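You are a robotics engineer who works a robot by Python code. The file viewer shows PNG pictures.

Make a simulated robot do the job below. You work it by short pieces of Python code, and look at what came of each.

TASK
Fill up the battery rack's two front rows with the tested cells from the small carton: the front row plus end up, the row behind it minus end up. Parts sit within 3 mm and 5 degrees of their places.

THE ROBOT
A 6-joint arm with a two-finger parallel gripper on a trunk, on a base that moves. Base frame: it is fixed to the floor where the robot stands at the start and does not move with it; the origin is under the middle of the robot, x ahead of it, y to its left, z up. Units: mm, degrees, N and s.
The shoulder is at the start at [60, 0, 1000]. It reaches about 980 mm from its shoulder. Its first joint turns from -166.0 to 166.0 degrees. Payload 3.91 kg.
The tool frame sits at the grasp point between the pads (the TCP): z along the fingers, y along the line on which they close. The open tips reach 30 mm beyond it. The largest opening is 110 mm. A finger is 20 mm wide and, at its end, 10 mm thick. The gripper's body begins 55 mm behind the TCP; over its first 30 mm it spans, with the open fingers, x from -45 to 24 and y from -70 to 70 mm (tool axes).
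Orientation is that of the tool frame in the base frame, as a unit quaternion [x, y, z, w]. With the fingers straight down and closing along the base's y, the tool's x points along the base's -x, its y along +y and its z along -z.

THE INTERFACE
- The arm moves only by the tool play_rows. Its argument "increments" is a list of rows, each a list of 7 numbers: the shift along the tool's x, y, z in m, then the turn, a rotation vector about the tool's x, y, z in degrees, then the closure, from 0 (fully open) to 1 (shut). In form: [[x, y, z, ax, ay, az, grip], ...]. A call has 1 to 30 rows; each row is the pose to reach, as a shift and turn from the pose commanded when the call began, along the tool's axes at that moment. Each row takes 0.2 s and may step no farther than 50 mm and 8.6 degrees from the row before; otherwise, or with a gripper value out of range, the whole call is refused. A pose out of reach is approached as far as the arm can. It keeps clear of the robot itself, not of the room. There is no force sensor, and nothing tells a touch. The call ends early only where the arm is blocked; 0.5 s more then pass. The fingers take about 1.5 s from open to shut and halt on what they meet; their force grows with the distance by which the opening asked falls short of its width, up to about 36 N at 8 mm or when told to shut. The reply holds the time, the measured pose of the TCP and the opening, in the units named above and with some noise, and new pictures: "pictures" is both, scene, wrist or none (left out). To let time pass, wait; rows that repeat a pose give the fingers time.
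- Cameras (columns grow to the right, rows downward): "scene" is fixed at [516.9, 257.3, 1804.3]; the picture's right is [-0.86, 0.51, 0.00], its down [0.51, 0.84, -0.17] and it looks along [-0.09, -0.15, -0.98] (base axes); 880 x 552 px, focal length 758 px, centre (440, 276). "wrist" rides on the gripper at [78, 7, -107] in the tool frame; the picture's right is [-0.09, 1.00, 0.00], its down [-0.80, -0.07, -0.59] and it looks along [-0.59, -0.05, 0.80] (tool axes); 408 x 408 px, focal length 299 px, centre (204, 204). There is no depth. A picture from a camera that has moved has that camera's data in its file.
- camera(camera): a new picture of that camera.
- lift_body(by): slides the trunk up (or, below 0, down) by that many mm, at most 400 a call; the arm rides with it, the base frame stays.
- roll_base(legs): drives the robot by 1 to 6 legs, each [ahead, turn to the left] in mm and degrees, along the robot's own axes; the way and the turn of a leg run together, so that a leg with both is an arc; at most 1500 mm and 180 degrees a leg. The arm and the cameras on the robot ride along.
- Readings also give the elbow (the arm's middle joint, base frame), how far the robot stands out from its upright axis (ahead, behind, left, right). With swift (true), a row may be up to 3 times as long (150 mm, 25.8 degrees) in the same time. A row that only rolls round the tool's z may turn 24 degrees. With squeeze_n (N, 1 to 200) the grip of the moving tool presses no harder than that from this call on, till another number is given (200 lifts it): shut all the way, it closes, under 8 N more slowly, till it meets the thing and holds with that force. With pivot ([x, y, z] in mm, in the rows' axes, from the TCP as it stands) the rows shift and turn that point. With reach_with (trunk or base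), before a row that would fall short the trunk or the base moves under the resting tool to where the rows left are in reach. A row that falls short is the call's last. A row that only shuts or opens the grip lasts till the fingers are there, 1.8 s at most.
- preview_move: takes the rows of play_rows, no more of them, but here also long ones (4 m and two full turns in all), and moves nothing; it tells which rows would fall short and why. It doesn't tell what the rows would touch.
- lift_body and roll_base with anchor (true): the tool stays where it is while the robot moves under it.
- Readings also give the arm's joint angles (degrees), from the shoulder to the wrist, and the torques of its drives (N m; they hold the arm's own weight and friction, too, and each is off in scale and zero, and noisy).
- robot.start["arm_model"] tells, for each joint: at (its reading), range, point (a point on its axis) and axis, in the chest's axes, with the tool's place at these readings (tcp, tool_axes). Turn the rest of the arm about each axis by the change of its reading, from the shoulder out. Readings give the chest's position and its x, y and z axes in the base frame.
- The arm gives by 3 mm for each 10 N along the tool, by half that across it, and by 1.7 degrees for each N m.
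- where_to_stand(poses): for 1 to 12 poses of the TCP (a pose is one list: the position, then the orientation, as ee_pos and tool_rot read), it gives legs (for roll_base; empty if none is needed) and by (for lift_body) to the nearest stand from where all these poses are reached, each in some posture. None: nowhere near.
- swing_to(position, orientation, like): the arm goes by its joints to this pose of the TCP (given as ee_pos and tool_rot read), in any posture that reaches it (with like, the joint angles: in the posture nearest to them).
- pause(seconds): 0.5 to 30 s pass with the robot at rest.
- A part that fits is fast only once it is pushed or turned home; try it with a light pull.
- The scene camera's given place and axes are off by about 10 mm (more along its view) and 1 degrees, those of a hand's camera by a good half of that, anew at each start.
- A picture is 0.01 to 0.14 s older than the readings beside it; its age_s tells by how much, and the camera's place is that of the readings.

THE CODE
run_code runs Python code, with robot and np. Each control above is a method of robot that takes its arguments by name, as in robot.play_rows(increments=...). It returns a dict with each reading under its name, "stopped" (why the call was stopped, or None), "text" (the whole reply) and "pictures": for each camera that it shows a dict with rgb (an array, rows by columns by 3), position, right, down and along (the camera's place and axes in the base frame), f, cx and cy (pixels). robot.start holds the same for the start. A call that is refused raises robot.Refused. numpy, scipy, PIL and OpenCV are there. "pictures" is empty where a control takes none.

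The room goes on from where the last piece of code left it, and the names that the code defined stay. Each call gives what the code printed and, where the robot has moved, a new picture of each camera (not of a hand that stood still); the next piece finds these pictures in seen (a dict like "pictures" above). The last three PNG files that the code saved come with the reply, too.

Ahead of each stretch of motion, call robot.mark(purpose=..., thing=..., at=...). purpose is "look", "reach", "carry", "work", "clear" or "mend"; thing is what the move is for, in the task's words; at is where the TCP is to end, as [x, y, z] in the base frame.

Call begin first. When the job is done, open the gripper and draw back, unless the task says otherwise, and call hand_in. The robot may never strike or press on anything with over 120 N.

Request:
begin()

```text
The code runs in /workdir/runs/start0.
clock: 0.0
ee_pos: [328.2, -269.4, 1065.6]
tool_rot: [0.001, 1.0, 0.001, 0.0]
gripper_width: 109.8
joint angles: [44.9, -0.9, 0.0, 117.1, 0.0, 63.8, -44.9]
joint torques: [0.14, -9.95, -0.61, -8.35, -0.02, 0.16, 0.04]
elbow: [80.8, -18.2, 1401.0]
trunk travel left (down, up): [-425.0, 185.0]
robot x, y, heading: [-0.5, 2.2, -0.2]
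stands out: [386.0, 260.0, 263.0, 338.0]
chest position: [0.4, 0.0, 1000.7]
chest axes: [[1.0, 0.0001, 0.0], [-0.0001, 1.0, 0.0], [0.0, 0.0, 1.0]]
at 0 s; pictures: scene, wrist
```

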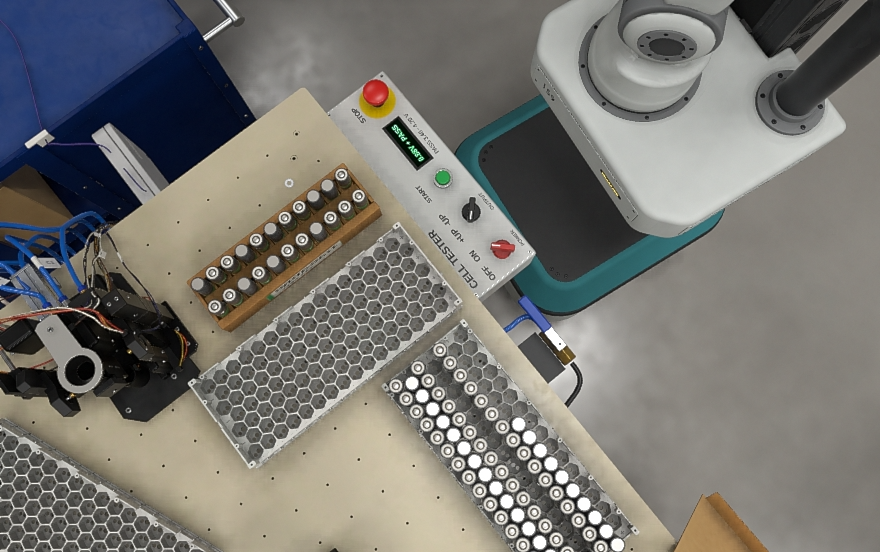

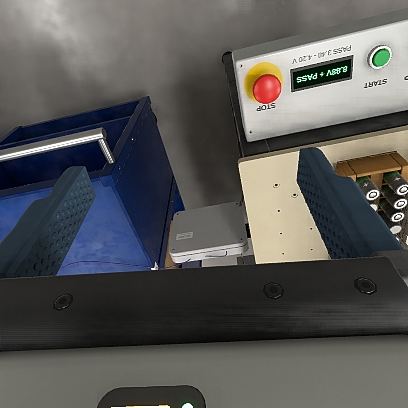

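```python
from PIL import Image
import cv2, json
s=robot.start
print({k:v for k,v in s.items() if k not in('pictures','text')})
for n,p in s['pictures'].items():
    print(n,{k:v for k,v in p.items() if k!='rgb'})
def crop(img,x0,y0,x1,y1,z,name):
    im=Image.fromarray(img[y0:y1,x0:x1]).resize(((x1-x0)*z,(y1-y0)*z),Image.BICUBIC); im.save(name)
sc=s['pictures']['scene']['rgb']
crop(sc,170,140,410,350,5,'a.png')
crop(sc,370,305,660,552,4,'b.png')
crop(sc,0,0,880,552,2,'c.png')
```

```text
{'stopped': None, 'clock': 0.0, 'ee_pos': [328.2, -269.4, 1065.6], 'tool_rot': [0.001, 1.0, 0.001, 0.0], 'gripper_width': 109.8, 'joint angles': [44.9, -0.9, 0.0, 117.1, 0.0, 63.8, -44.9], 'joint torques': [0.14, -9.95, -0.61, -8.35, -0.02, 0.16, 0.04], 'elbow': [80.8, -18.2, 1401.0], 'trunk travel left (down, up)': [-425.0, 185.0], 'robot x, y, heading': [-0.5, 2.2, -0.2], 'stands out': [386.0, 260.0, 263.0, 338.0], 'chest position': [0.4, 0.0, 1000.7], 'chest axes': [[1.0, 0.0001, 0.0], [-0.0001, 1.0, 0.0], [0.0, 0.0, 1.0]], 'arm_model': {'at': [44.88, -0.93, 0.0, 117.08, 0.0, 63.84, -44.87], 'range': [[-164.0, 164.0], [-84.0, 118.0], [0.0, 0.0], [2.0, 147.0], [-164.0, 164.0], [-115.0, 115.0], [-172.0, 172.0]], 'point': [[60.0, 0.0, -159.8], [60.0, 0.0, 0.2], [58.6, 1.4, 120.1], [82.1, -22.1, 400.7], [169.3, -108.8, 382.5], [329.3, -268.2, 271.6], [329.3, -268.2, 201.6]], 'axis': [[0.0, 0.0, -1.0], [0.7056, 0.7086, 0.0], [0.0, 0.0, 0.0], [0.7056, 0.7086, 0.0], [0.6361, -0.6333, -0.4408], [0.7056, 0.7087, 0.0], [0.0, -0.0001, -1.0]], 'slides': [False, False, False, False, False, False, False], 'tcp': [329.3, -268.2, 66.6], 'tool_axes': [[-1.0, 0.0, 0.0], [0.0, 1.0, -0.0001], [0.0, -0.0001, -1.0]]}}
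scene {'position': array([ 516.9,  257.3, 1804.3]), 'right': array([-0.8574,  0.5146,  0.    ]), 'down': array([ 0.5068,  0.8445, -0.1728]), 'along': array([-0.0889, -0.1482, -0.985 ]), 'f': 758.3, 'cx': 440.0, 'cy': 276.0, 'age_s': 0.066}
wrist {'position': array([ 251.9, -260.7, 1173.2]), 'right': array([ 8.820e-02,  9.961e-01, -2.000e-04]), 'down': array([ 0.8012, -0.0709,  0.5942]), 'along': array([ 0.5919, -0.0525, -0.8043]), 'f': 299.2, 'cx': 204.0, 'cy': 204.0, 'age_s': 0.095}
at 0 s; pictures: a.png, b.png, c.png
```

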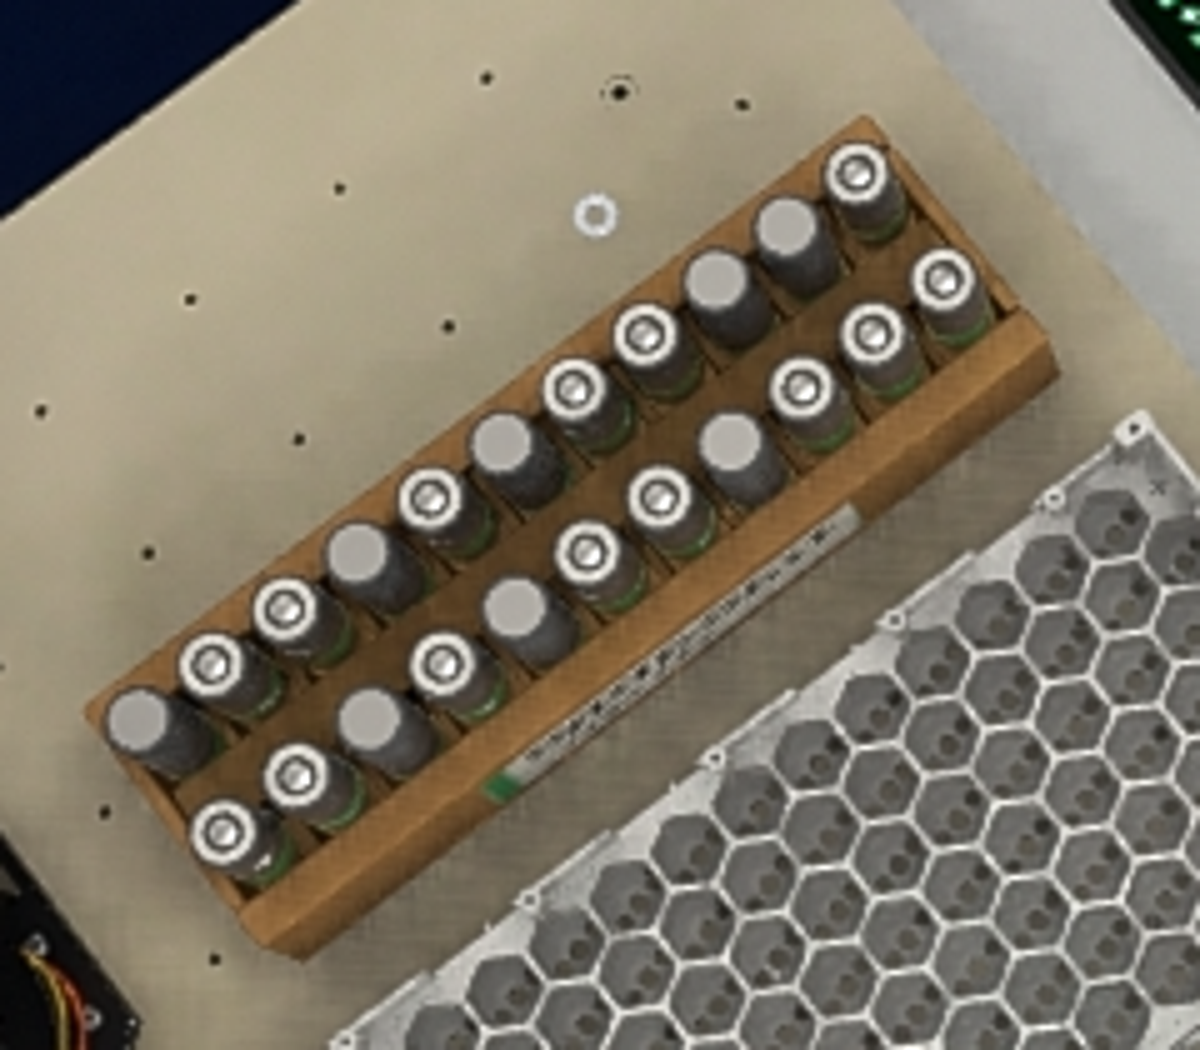

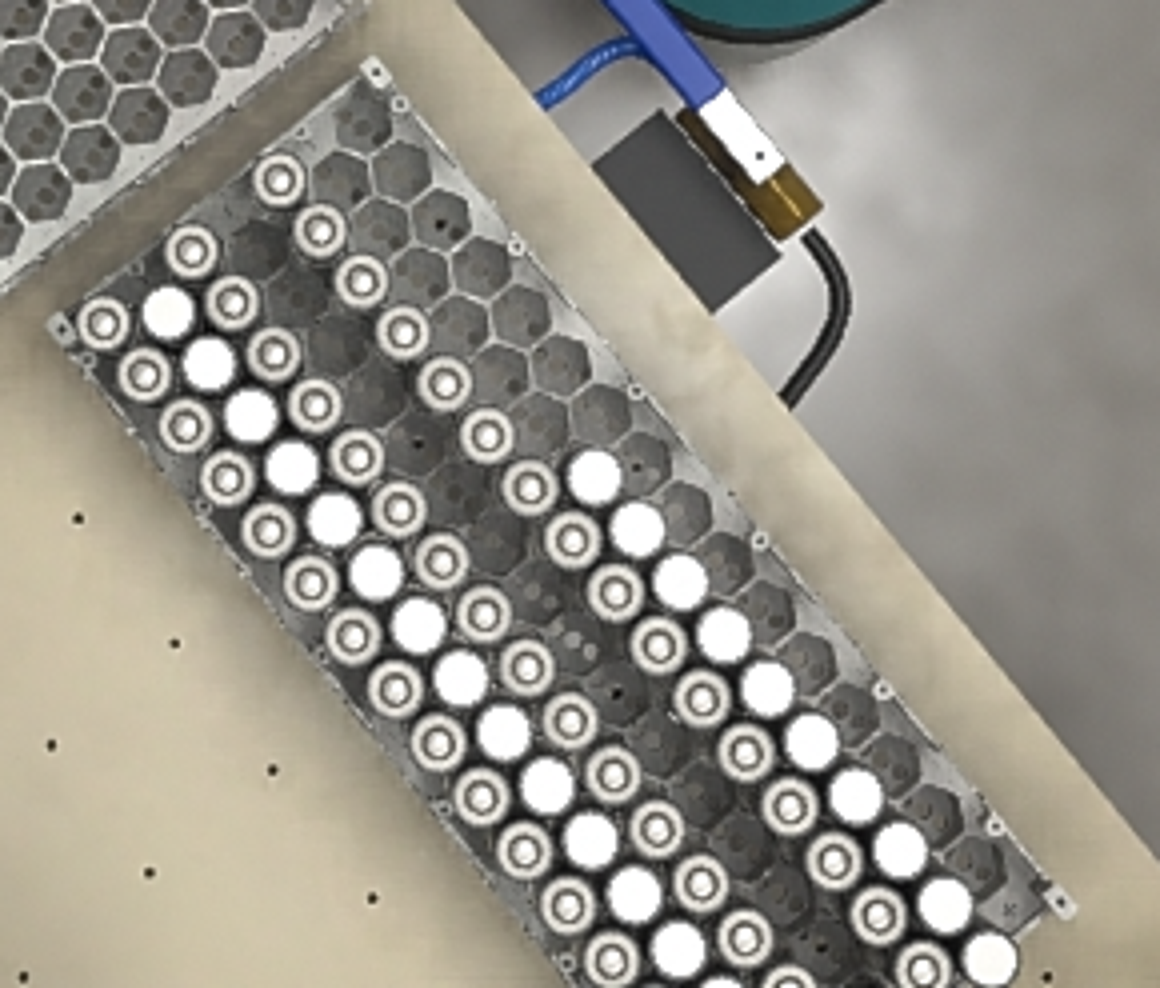

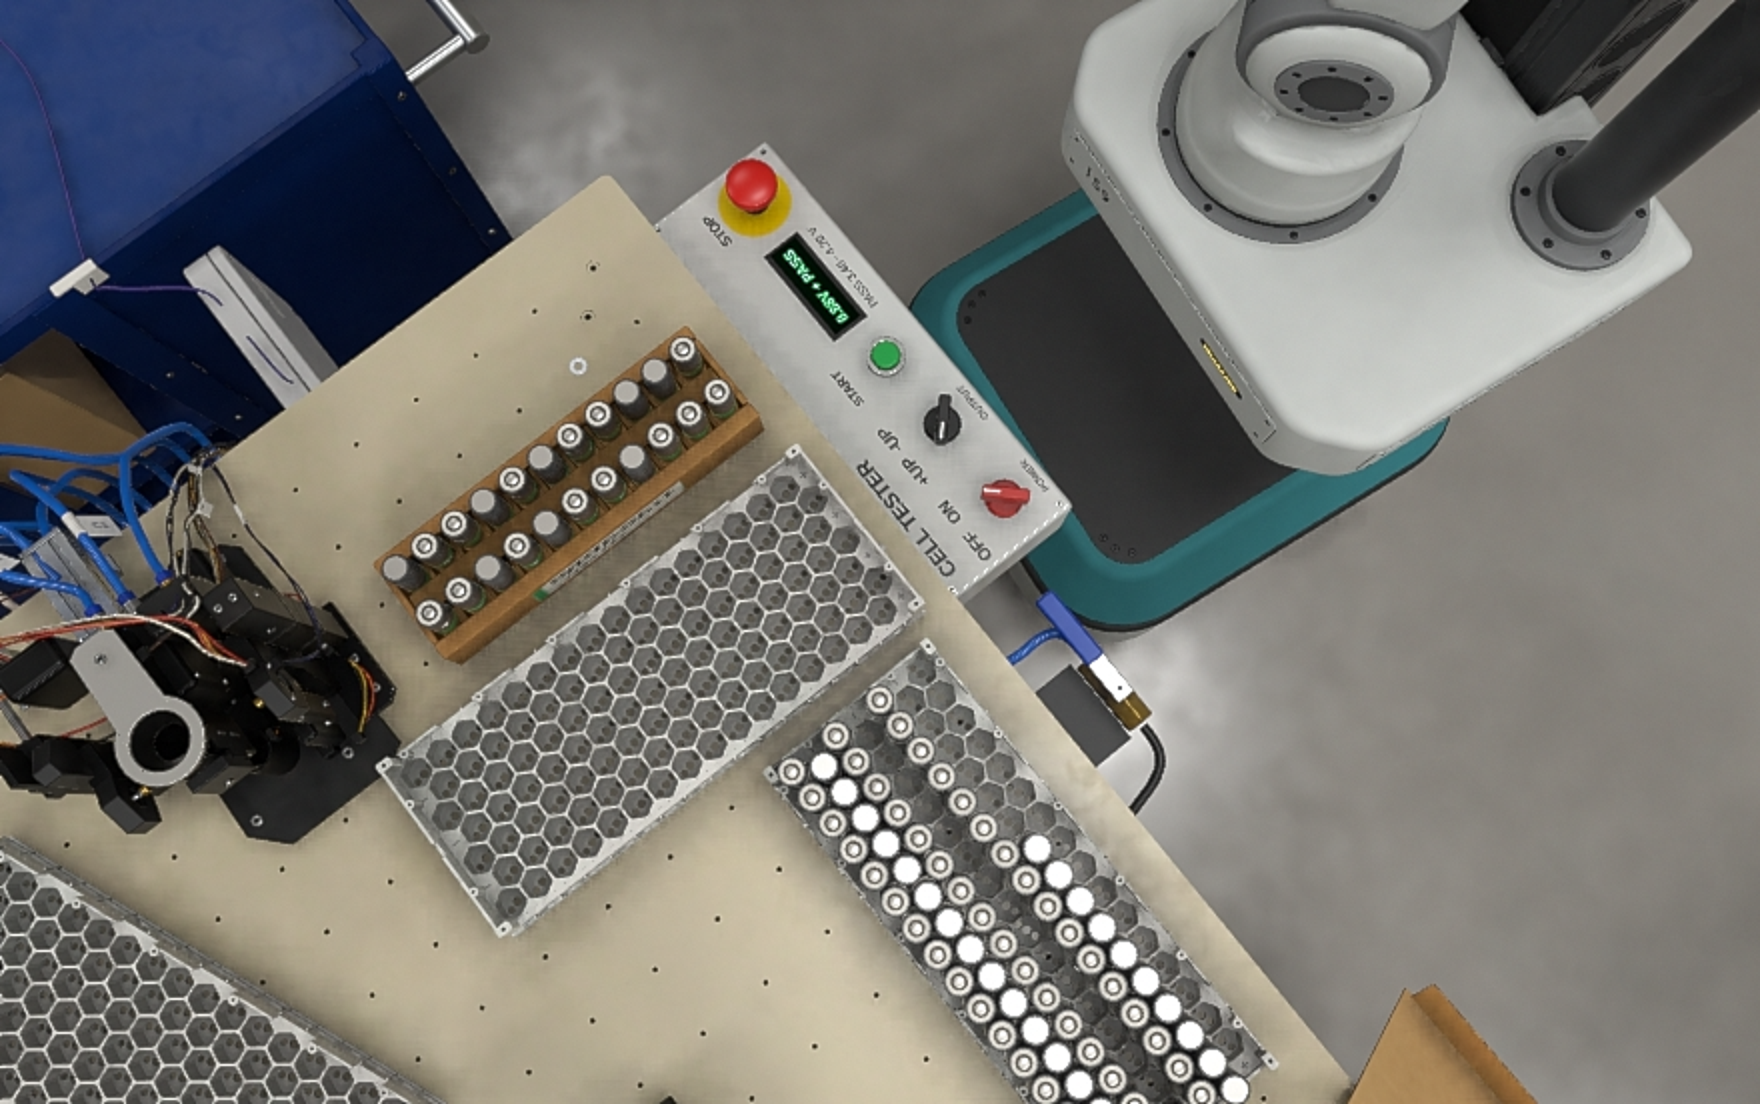

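```python
import time
def grab(cam,n=6):
    ims=[];P=[]
    for i in range(n):
        r=robot.camera(camera=cam); p=r['pictures'][cam]; ims.append(p['rgb'].astype(np.float32)); P.append(p)
    q=dict(P[-1]); q['rgb']=np.clip(np.mean(ims,0),0,255).astype(np.uint8); q['f32']=np.mean(ims,0); q['all']=P
    return q,r
S0,r=grab('scene',8)
print({k:v for k,v in r.items() if k not in('pictures',)})
W0,r=grab('wrist',8)
for p in W0['all']: print(p['position'],p['along'])
def crop(img,x0,y0,x1,y1,z,name,g=1.0):
    a=img[y0:y1,x0:x1].astype(np.float32)
    a=np.clip(255*(a/255)**g,0,255).astype(np.uint8)
    im=Image.fromarray(a).resize((int((x1-x0)*z),int((y1-y0)*z)),Image.LANCZOS); im.save(name)
crop(W0['rgb'],0,0,408,408,3,'a.png',0.7)
crop(S0['rgb'],180,150,400,340,6,'b.png',0.7)
crop(S0['rgb'],480,400,680,552,6,'c.png')
```

```text
{'stopped': None, 'text': 'taken', 'taken': ''}
[ 251.9 -260.7 1173.2] [ 0.5919 -0.0525 -0.8043]
[ 251.9 -260.7 1173.2] [ 0.5919 -0.0525 -0.8043]
[ 251.9 -260.7 1173.2] [ 0.5919 -0.0525 -0.8043]
[ 251.9 -260.7 1173.2] [ 0.5919 -0.0525 -0.8043]
[ 251.9 -260.7 1173.2] [ 0.5919 -0.0525 -0.8043]
[ 251.9 -260.7 1173.2] [ 0.5919 -0.0525 -0.8043]
[ 251.9 -260.7 1173.2] [ 0.5919 -0.0525 -0.8043]
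[ 251.9 -260.7 1173.2] [ 0.5919 -0.0525 -0.8043]
at 0 s; pictures: a.png, b.png, c.png
```

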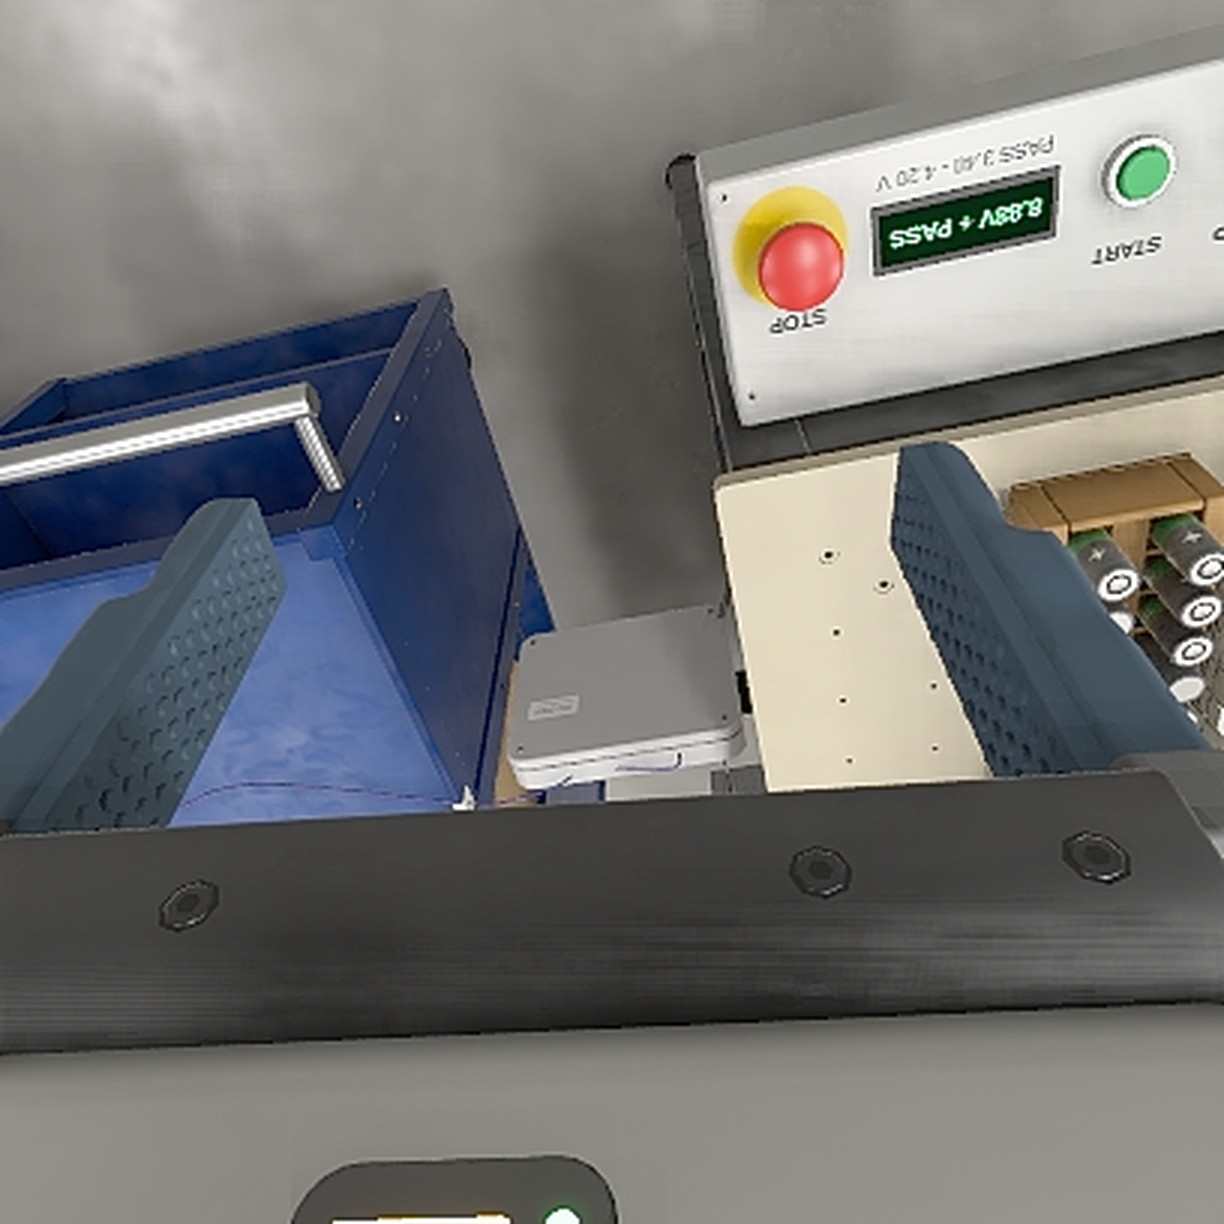

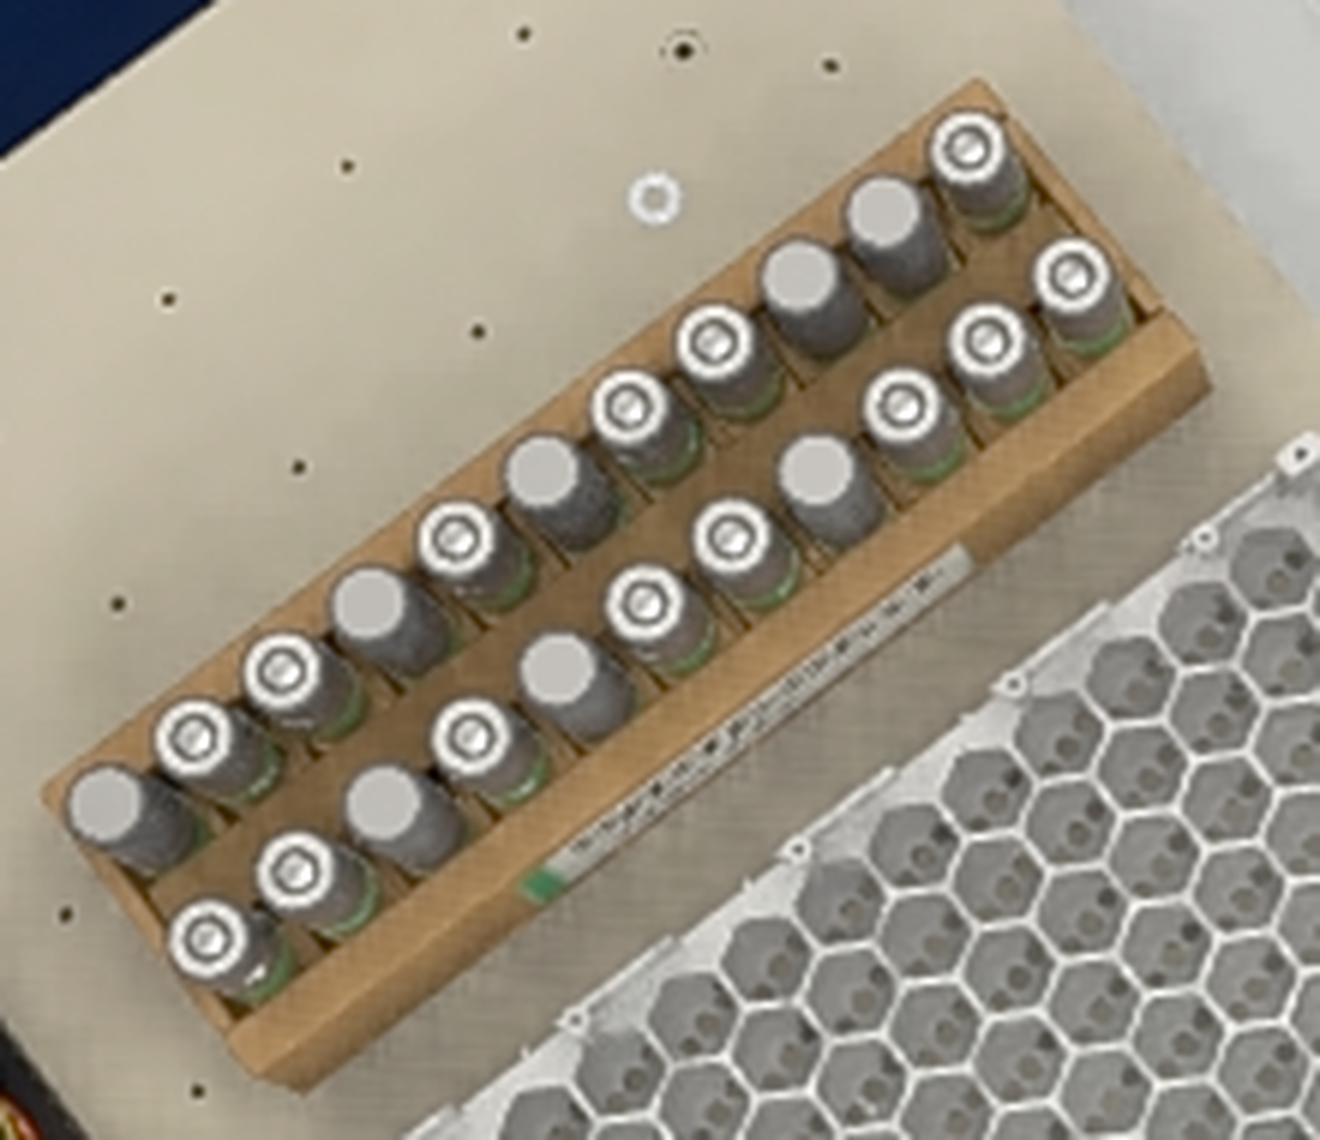

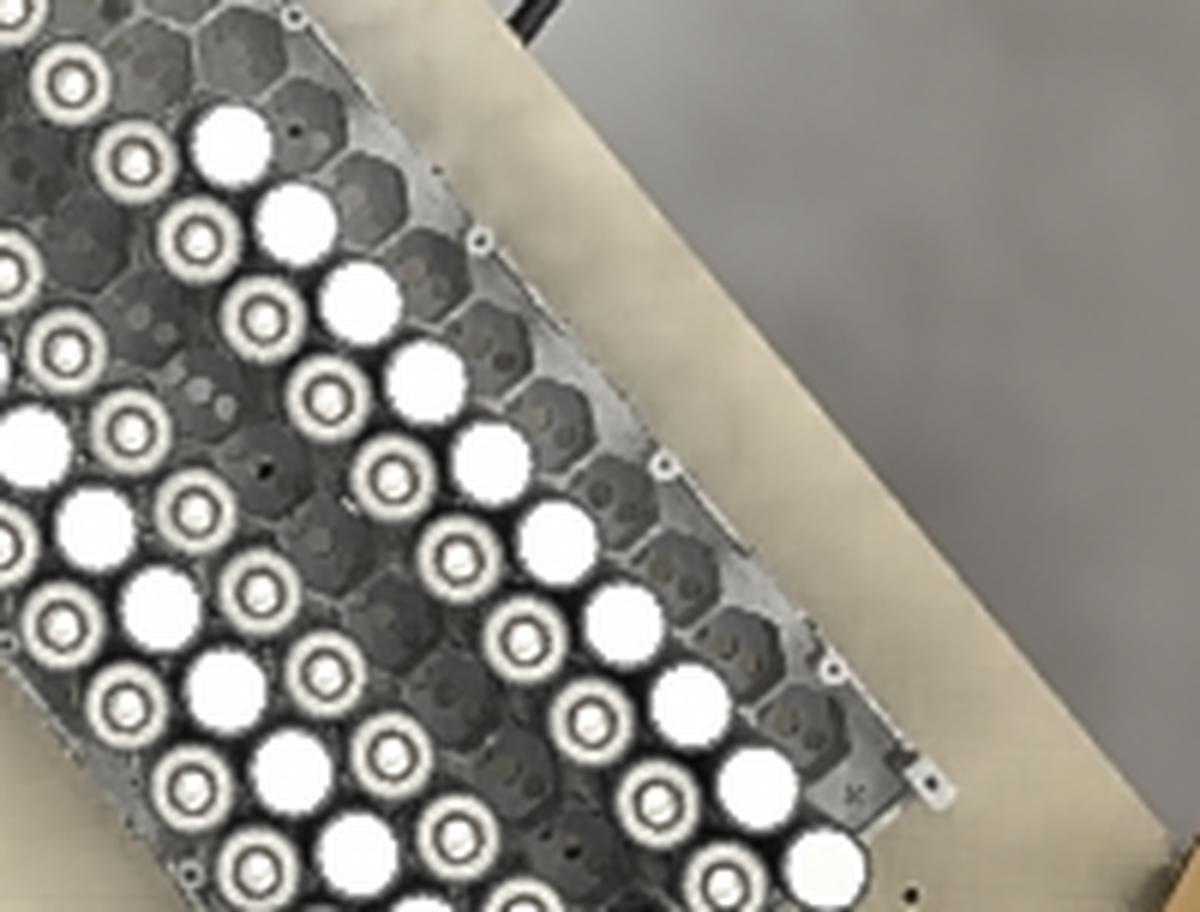

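```python
def ray(c,u,v):
    d=c['along']+c['right']*(u-c['cx'])/c['f']+c['down']*(v-c['cy'])/c['f']; return d/np.linalg.norm(d)
def tri(obs):
    A=np.zeros((3,3));b=np.zeros(3)
    for c,u,v in obs:
        d=ray(c,u,v);M=np.eye(3)-np.outer(d,d);A+=M;b+=M@c['position']
    p=np.linalg.solve(A,b)
    e=[np.linalg.norm(np.cross(p-c['position'],ray(c,u,v))) for c,u,v in obs]
    return p,np.round(e,1)
def onz(c,u,v,z):
    d=ray(c,u,v);return c['position']+d*(z-c['position'][2])/d[2]
def proj(c,p):
    q=np.asarray(p)-c['position'];z=q@c['along'];return np.stack([c['cx']+c['f']*(q@c['right'])/z,c['cy']+c['f']*(q@c['down'])/z],-1)
np.set_printoptions(precision=2,suppress=True,linewidth=160)
def sb(x,y): return 180+x/6,150+y/6
for n,a,b in [('h1',(296.5,133.5),(828,555)),('h2',sb(683,50),(884,584)),('h3',sb(524,34),(836,632)),('h4',sb(347,166),(843,700)),('h5',sb(168,299),(850,761)),('h6',sb(478,331),(934,686)),('h7',sb(298,467),(935,748)),
  ('c1',sb(967,148),(1117,584)),('c2',sb(1072,277),(1208,567)),('c3',sb(988,342),(1200,609)),('c4',sb(903,407),(1192,651)),('c5',sb(817,471),(1186,689)),('start',(442.5,177.5),(1143,172)),('stop',(375.5,92),(802,268))]:
    print(n,*tri([(S0,*a),(W0,b[0]/3,b[1]/3)]))
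```

```text
h1 [ 496.93 -172.76  800.18] [4.8 4.8]
h2 [ 517.68 -143.47  799.12] [4.7 4.7]
h3 [ 546.9  -165.82  798.93] [4.5 4.5]
h4 [ 596.7  -159.08  798.09] [4.1 4.1]
h5 [ 646.49 -152.08  797.84] [3.6 3.6]
h6 [ 590.22 -109.46  797.99] [4.6 4.6]
h7 [ 640.36 -102.68  796.88] [4.3 4.3]
c1 [477.39 -66.93 865.38] [5.7 5.7]
c2 [472.69 -30.8  864.09] [6. 6.]
c3 [494.89 -27.62 863.88] [5.7 5.7]
c4 [517.53 -24.62 864.51] [5.9 5.9]
c5 [539.74 -21.53 865.24] [5.6 5.6]
start [347.16 -29.72 735.5 ] [5.8 5.8]
stop [ 367.8  -184.06  763.77] [5.4 5.4]
at 0 s; pictures: none, as the robot has not moved
```

```python
from PIL import ImageDraw
def rect(c,z,x0,x1,y0,y1,s,name=None,g=1.0,grid=50,pts=None):
    # image up = +x, left = +y
    H=int((x1-x0)*s);W=int((y1-y0)*s)
    X=x1-(np.arange(H)+.5)/s;Y=y1-(np.arange(W)+.5)/s
    P=np.stack(np.broadcast_arrays(X[:,None],Y[None,:],np.full((1,1),z)),-1)
    uv=proj(c,P).astype(np.float32)-0.5
    im=cv2.remap(c['rgb'],uv[...,0],uv[...,1],cv2.INTER_CUBIC)
    im=np.clip(255*(im/255.)**g,0,255).astype(np.uint8)
    I=Image.fromarray(im);d=ImageDraw.Draw(I)
    if grid:
        for x in np.arange(np.ceil(x0/grid)*grid,x1,grid):
            d.line([(0,(x1-x)*s),(12,(x1-x)*s)],fill=(255,0,0));d.text((14,(x1-x)*s-5),str(int(x)),fill=(255,0,0))
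            for y in np.arange(np.ceil(y0/grid)*grid,y1,grid):
                u,v=(y1-y)*s,(x1-x)*s; d.line([(u-3,v),(u+3,v)],fill=(255,0,0));d.line([(u,v-3),(u,v+3)],fill=(255,0,0))
        for y in np.arange(np.ceil(y0/grid)*grid,y1,grid):
            d.line([((y1-y)*s,0),((y1-y)*s,12)],fill=(255,0,0));d.text(((y1-y)*s-8,14),str(int(y)),fill=(255,0,0))
    if pts is not None:
        for p in pts:
            u,v=(y1-p[1])*s,(x1-p[0])*s; d.line([(u-4,v),(u+4,v)],fill=(0,255,0));d.line([(u,v-4),(u,v+4)],fill=(0,255,0))
    if name:I.save(name)
    return im
rect(S0,800,250,1000,-300,650,1.6,'a.png',0.8)
rect(S0,865,340,620,140,540,3.5,'b.png',0.8)
```

```text
at 0 s; pictures: a.png, b.png
```

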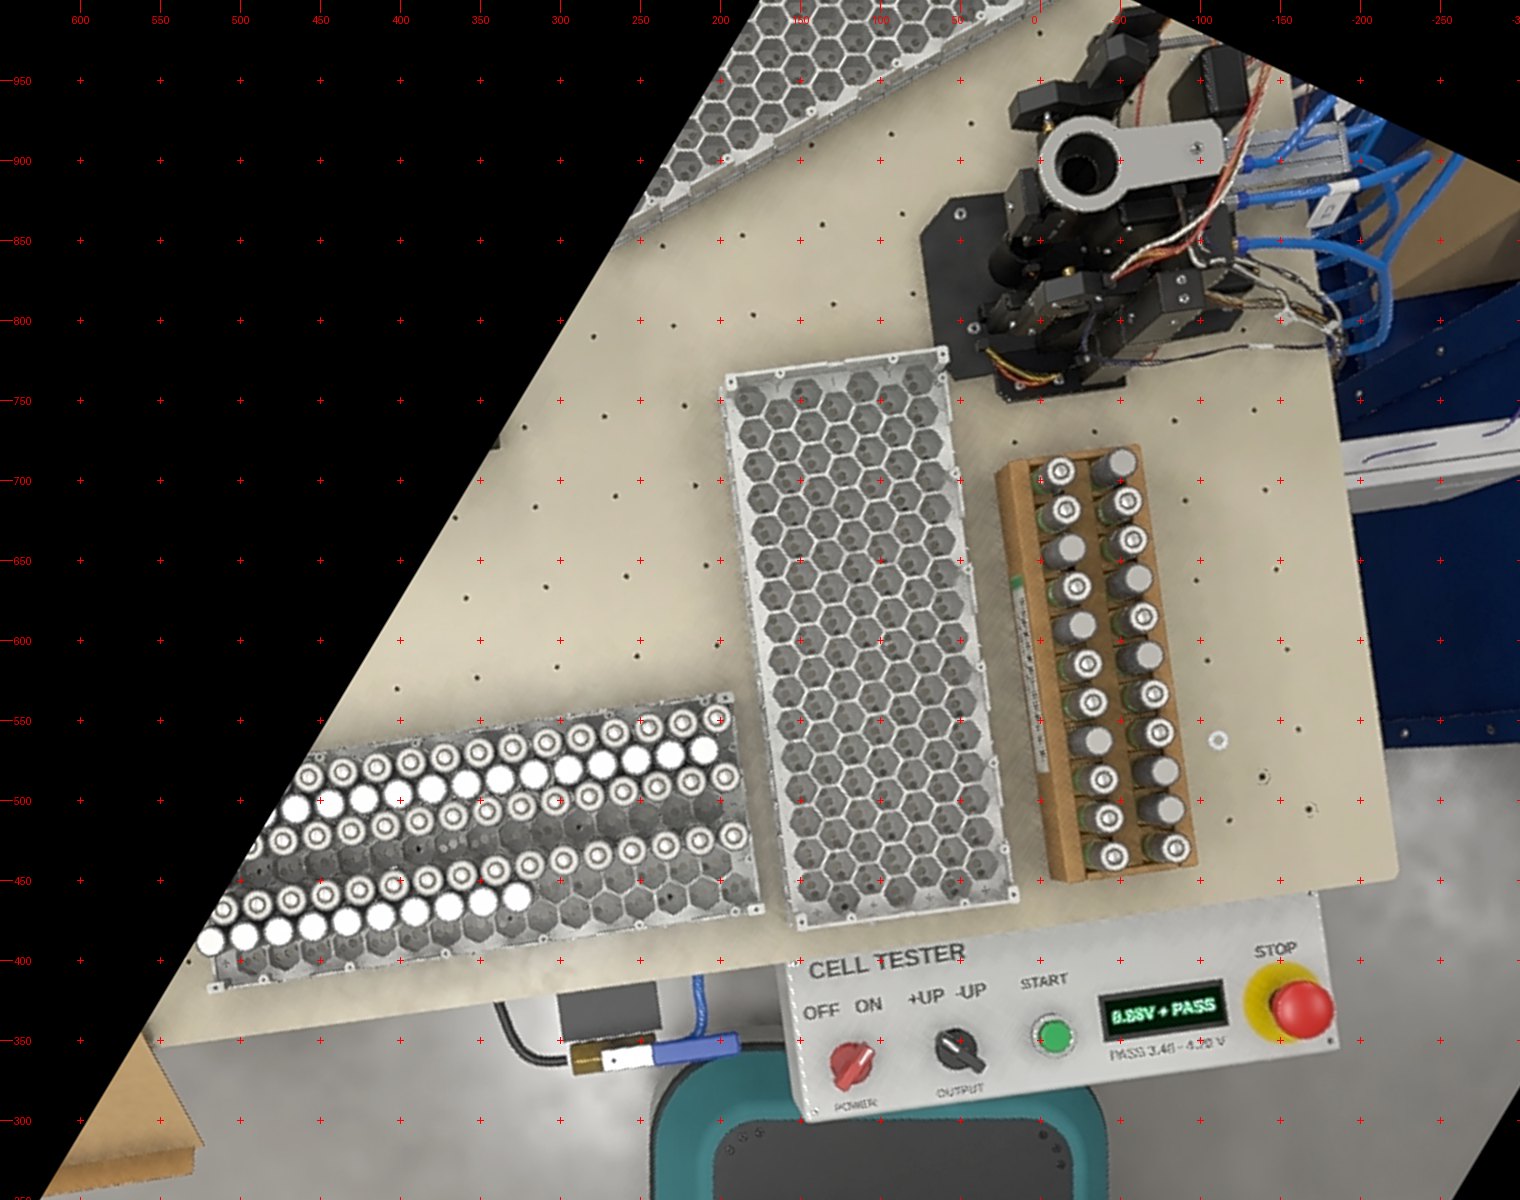

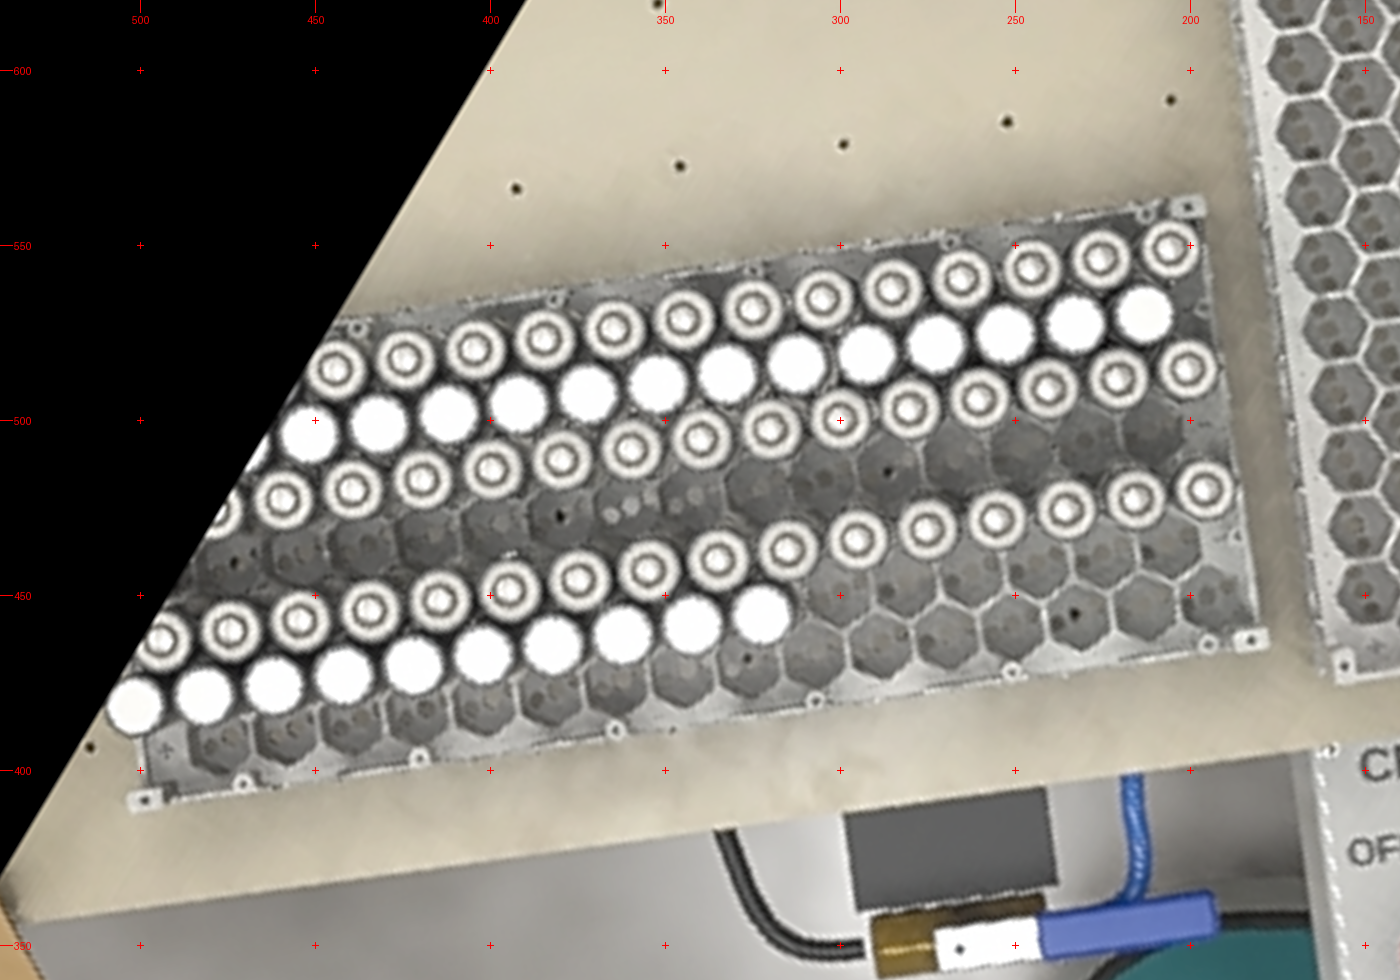

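```python
from scipy.spatial.transform import Rotation as Rot
from scipy.optimize import least_squares
from scipy import ndimage as ndi
R0=np.array([[-1,0,0],[0,1,0],[0,0,-1.]])
p0=np.array([329.3,-268.2,1066.6])
Rc=np.stack([W0['right'],W0['down'],W0['along']],1)
print('cam in tool',R0.T@(W0['position']-p0)); print(R0.T@Rc)
for y in (55,-55):
    for x in (10,-10):
        print(x,y,3*proj(W0,p0+R0@np.array([x,y,30])), 3*proj(W0,p0+R0@np.array([x,y,0])))
crop(W0['rgb'],280,135,408,275,8,'a.png',0.6)
crop(W0['rgb'],0,150,128,290,8,'b.png',0.6)
print(robot.preview_move(increments=[[-0.14,0.237,0.11,0,0,-7.8,0.75]]))
```

```text
cam in tool [  77.4    7.5 -106.6]
[[-0.09 -0.8  -0.59]
 [ 1.   -0.07 -0.05]
 [ 0.   -0.59  0.8 ]]
10 55 [936.78 425.89] [1000.38  519.36]
-10 55 [922.57 530.14] [978.05 634.05]
10 -55 [281.89 478.66] [220.06 577.82]
-10 -55 [315.2  575.46] [264.28 682.88]
{'stopped': None, 'text': 'every row is in reach', 'every row is in reach': '', 'pictures': {}}
at 0 s; pictures: scene, wrist, a.png, b.png
```

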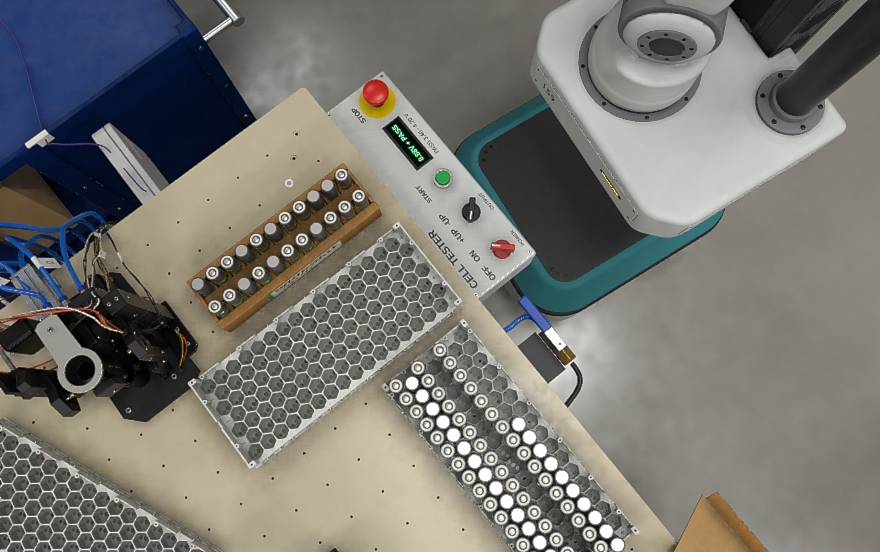

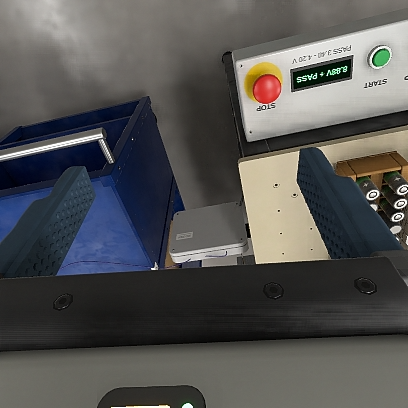

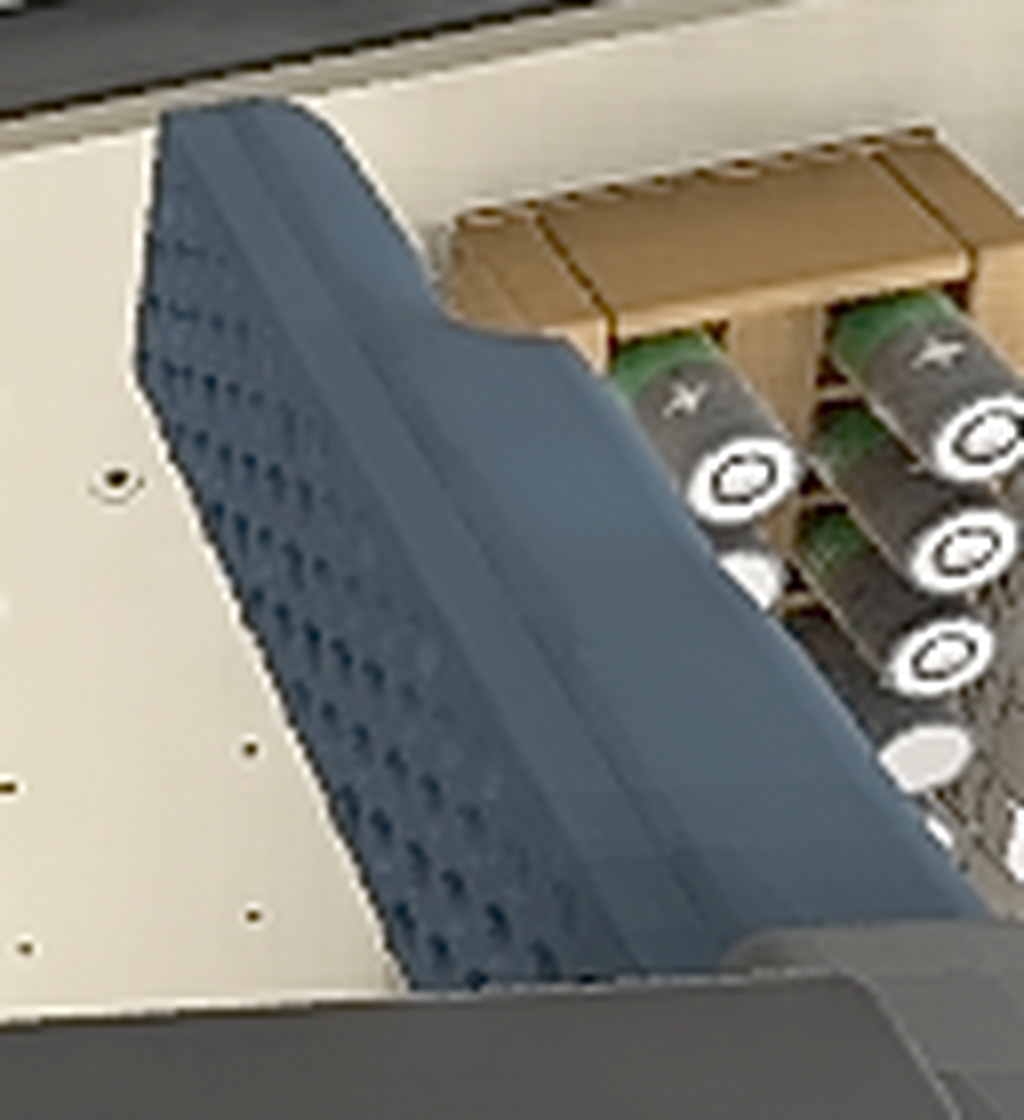

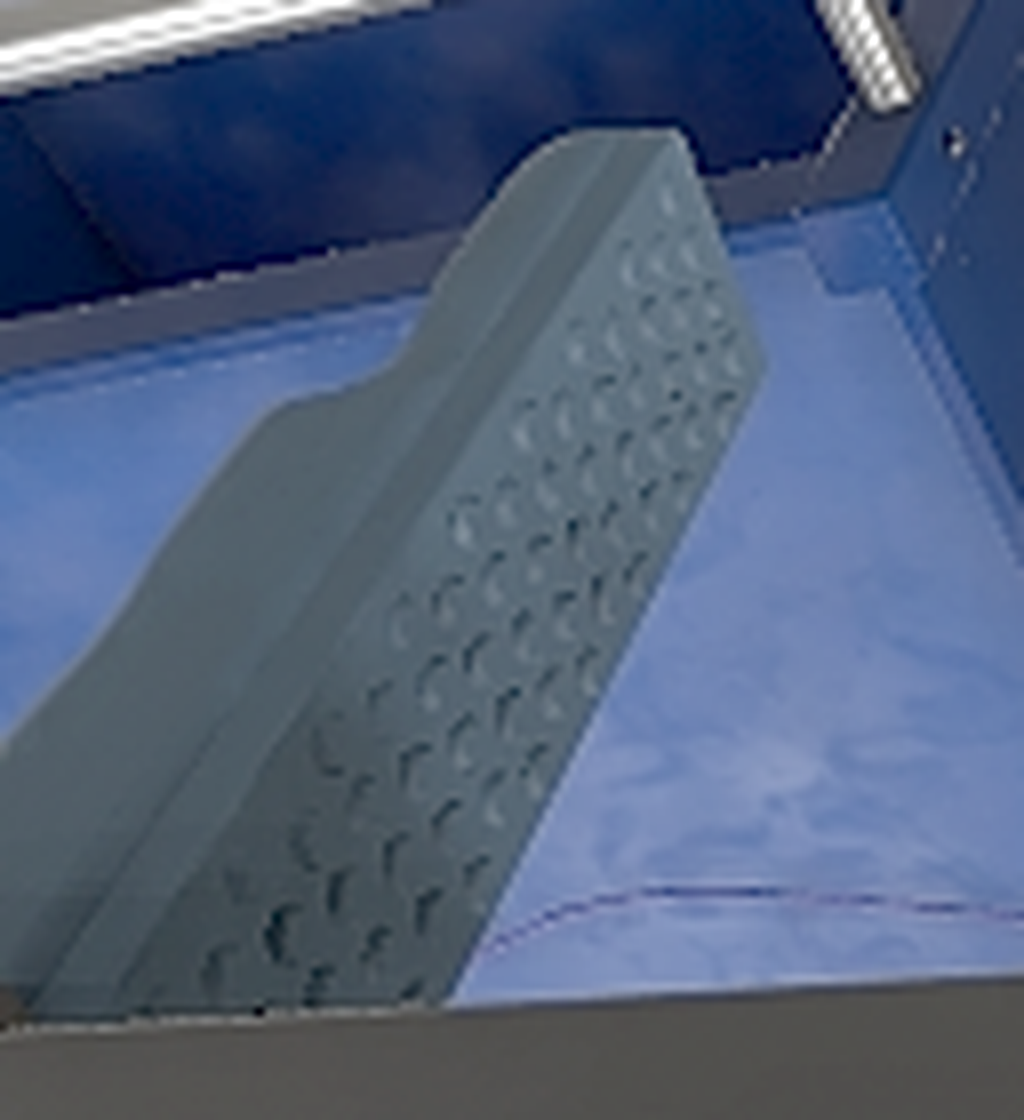

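```python
PSI=7.8
def Rz(a): return Rot.from_euler('z',a,degrees=True).as_matrix()
def Ry(a): return Rot.from_euler('y',a,degrees=True).as_matrix()
def Rtool(yaw=PSI,pitch=0): return Rz(yaw)@Ry(pitch)@R0   # pitch<0: fingers point forward (+x), body leans to the robot
cur=dict(p=p0.copy(),R=R0.copy(),g=0.0)
LOG=[]
def gw(w): return float(np.clip(1-w/110.,0,1))
def play(poses,pictures='both',tag='',**kw):
    """poses: list of (p,R,g) in base frame"""
    r=None
    for i in range(0,len(poses),30):
        ch=poses[i:i+30]; rows=[]
        for p,R,g in ch:
            d=cur['R'].T@(np.asarray(p)-cur['p'])/1000; rv=Rot.from_matrix(cur['R'].T@R).as_rotvec(degrees=True)
            rows.append([*map(float,d),*map(float,rv),float(g)])
        r=robot.play_rows(increments=rows,pictures=pictures,**kw)
        cur.update(p=np.array(ch[-1][0],float),R=ch[-1][1].copy(),g=ch[-1][2])
        if r['stopped']:
            print('STOPPED',r['stopped'],r['text']); break
    e=dict(tag=tag,p=cur['p'].copy(),R=cur['R'].copy(),g=cur['g'],r=r); LOG.append(e)
    Rm=Rot.from_quat(r['tool_rot']).as_matrix()
    print(len(LOG)-1,tag,'t',r['clock'],'cmd',cur['p'],'err',np.array(r['ee_pos'])-cur['p'],'rot',Rot.from_matrix(Rm@cur['R'].T).as_rotvec(degrees=True),'w',r['gripper_width'],'chest',r['chest position'])
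    return e
def line(p,R=None,g=None,n=None,v=36,w=6.5,frm=None):
    a=frm or (cur['p'],cur['R'],cur['g']); p=np.asarray(p,float); R=a[1] if R is None else R; g=a[2] if g is None else g
    rv=Rot.from_matrix(a[1].T@R).as_rotvec(); ang=np.degrees(np.linalg.norm(rv))
    if n is None: n=max(2,int(np.ceil(max(np.linalg.norm(p-a[0])/v,ang/w)*1.5)))
    out=[]
    for i in range(1,n+1):
        t=i/n; s=t*t*(3-2*t)
        out.append((a[0]+(p-a[0])*s,a[1]@Rot.from_rotvec(rv*s).as_matrix(),a[2]+(g-a[2])*s))
    return out
robot.mark(purpose='reach',thing='plus-up cell in the small carton',at=[473,-31,882])
e=play(line([455,-55,1000],Rtool(),gw(60),v=45),tag='in1')
e['W'],_=grab('wrist',4); e['S'],_=grab('scene',4)
print(e['r']['text']); print(e['W']['position'],e['r']['pictures']['wrist']['position'],cur['R'].T@(e['W']['position']-cur['p']))
crop(e['W']['rgb'],0,0,408,290,3,'a.png',0.8)
```

```text
0 in1 t 2.7 cmd [ 455.  -55. 1000.] err [-0.3  0.3  0.7] rot [ 0.11  0.01 -0.12] w 60.3 chest [0.5, 0.0, 1000.7]
clock: 2.7
ee_pos: [454.7, -54.7, 1000.7]
tool_rot: [-0.067, 0.998, 0.001, 0.0]
gripper_width: 60.3
joint angles: [7.9, 5.7, 0.0, 120.6, 0.1, 53.8, -15.8]
joint torques: [-0.1, -11.26, -0.62, -8.0, -0.06, 0.21, 0.07]
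elbow: [138.5, -8.2, 1396.2]
joints allow a turn about the tool's z of: [180.0, -150.0]
trunk travel left (down, up): [-425.0, 185.0]
robot x, y, heading: [-0.5, 2.2, -0.2]
stands out: [504.0, 260.0, 263.0, 263.0]
chest position: [0.5, 0.0, 1000.7]
chest axes: [[1.0, 0.0001, -0.0001], [-0.0001, 1.0, 0.0], [0.0001, 0.0, 1.0]]
[ 375.4  -57.9 1107.3] [ 375.4  -57.9 1107.3] [  79.26    7.93 -107.3 ]
at 3 s; pictures: scene, wrist, a.png
```

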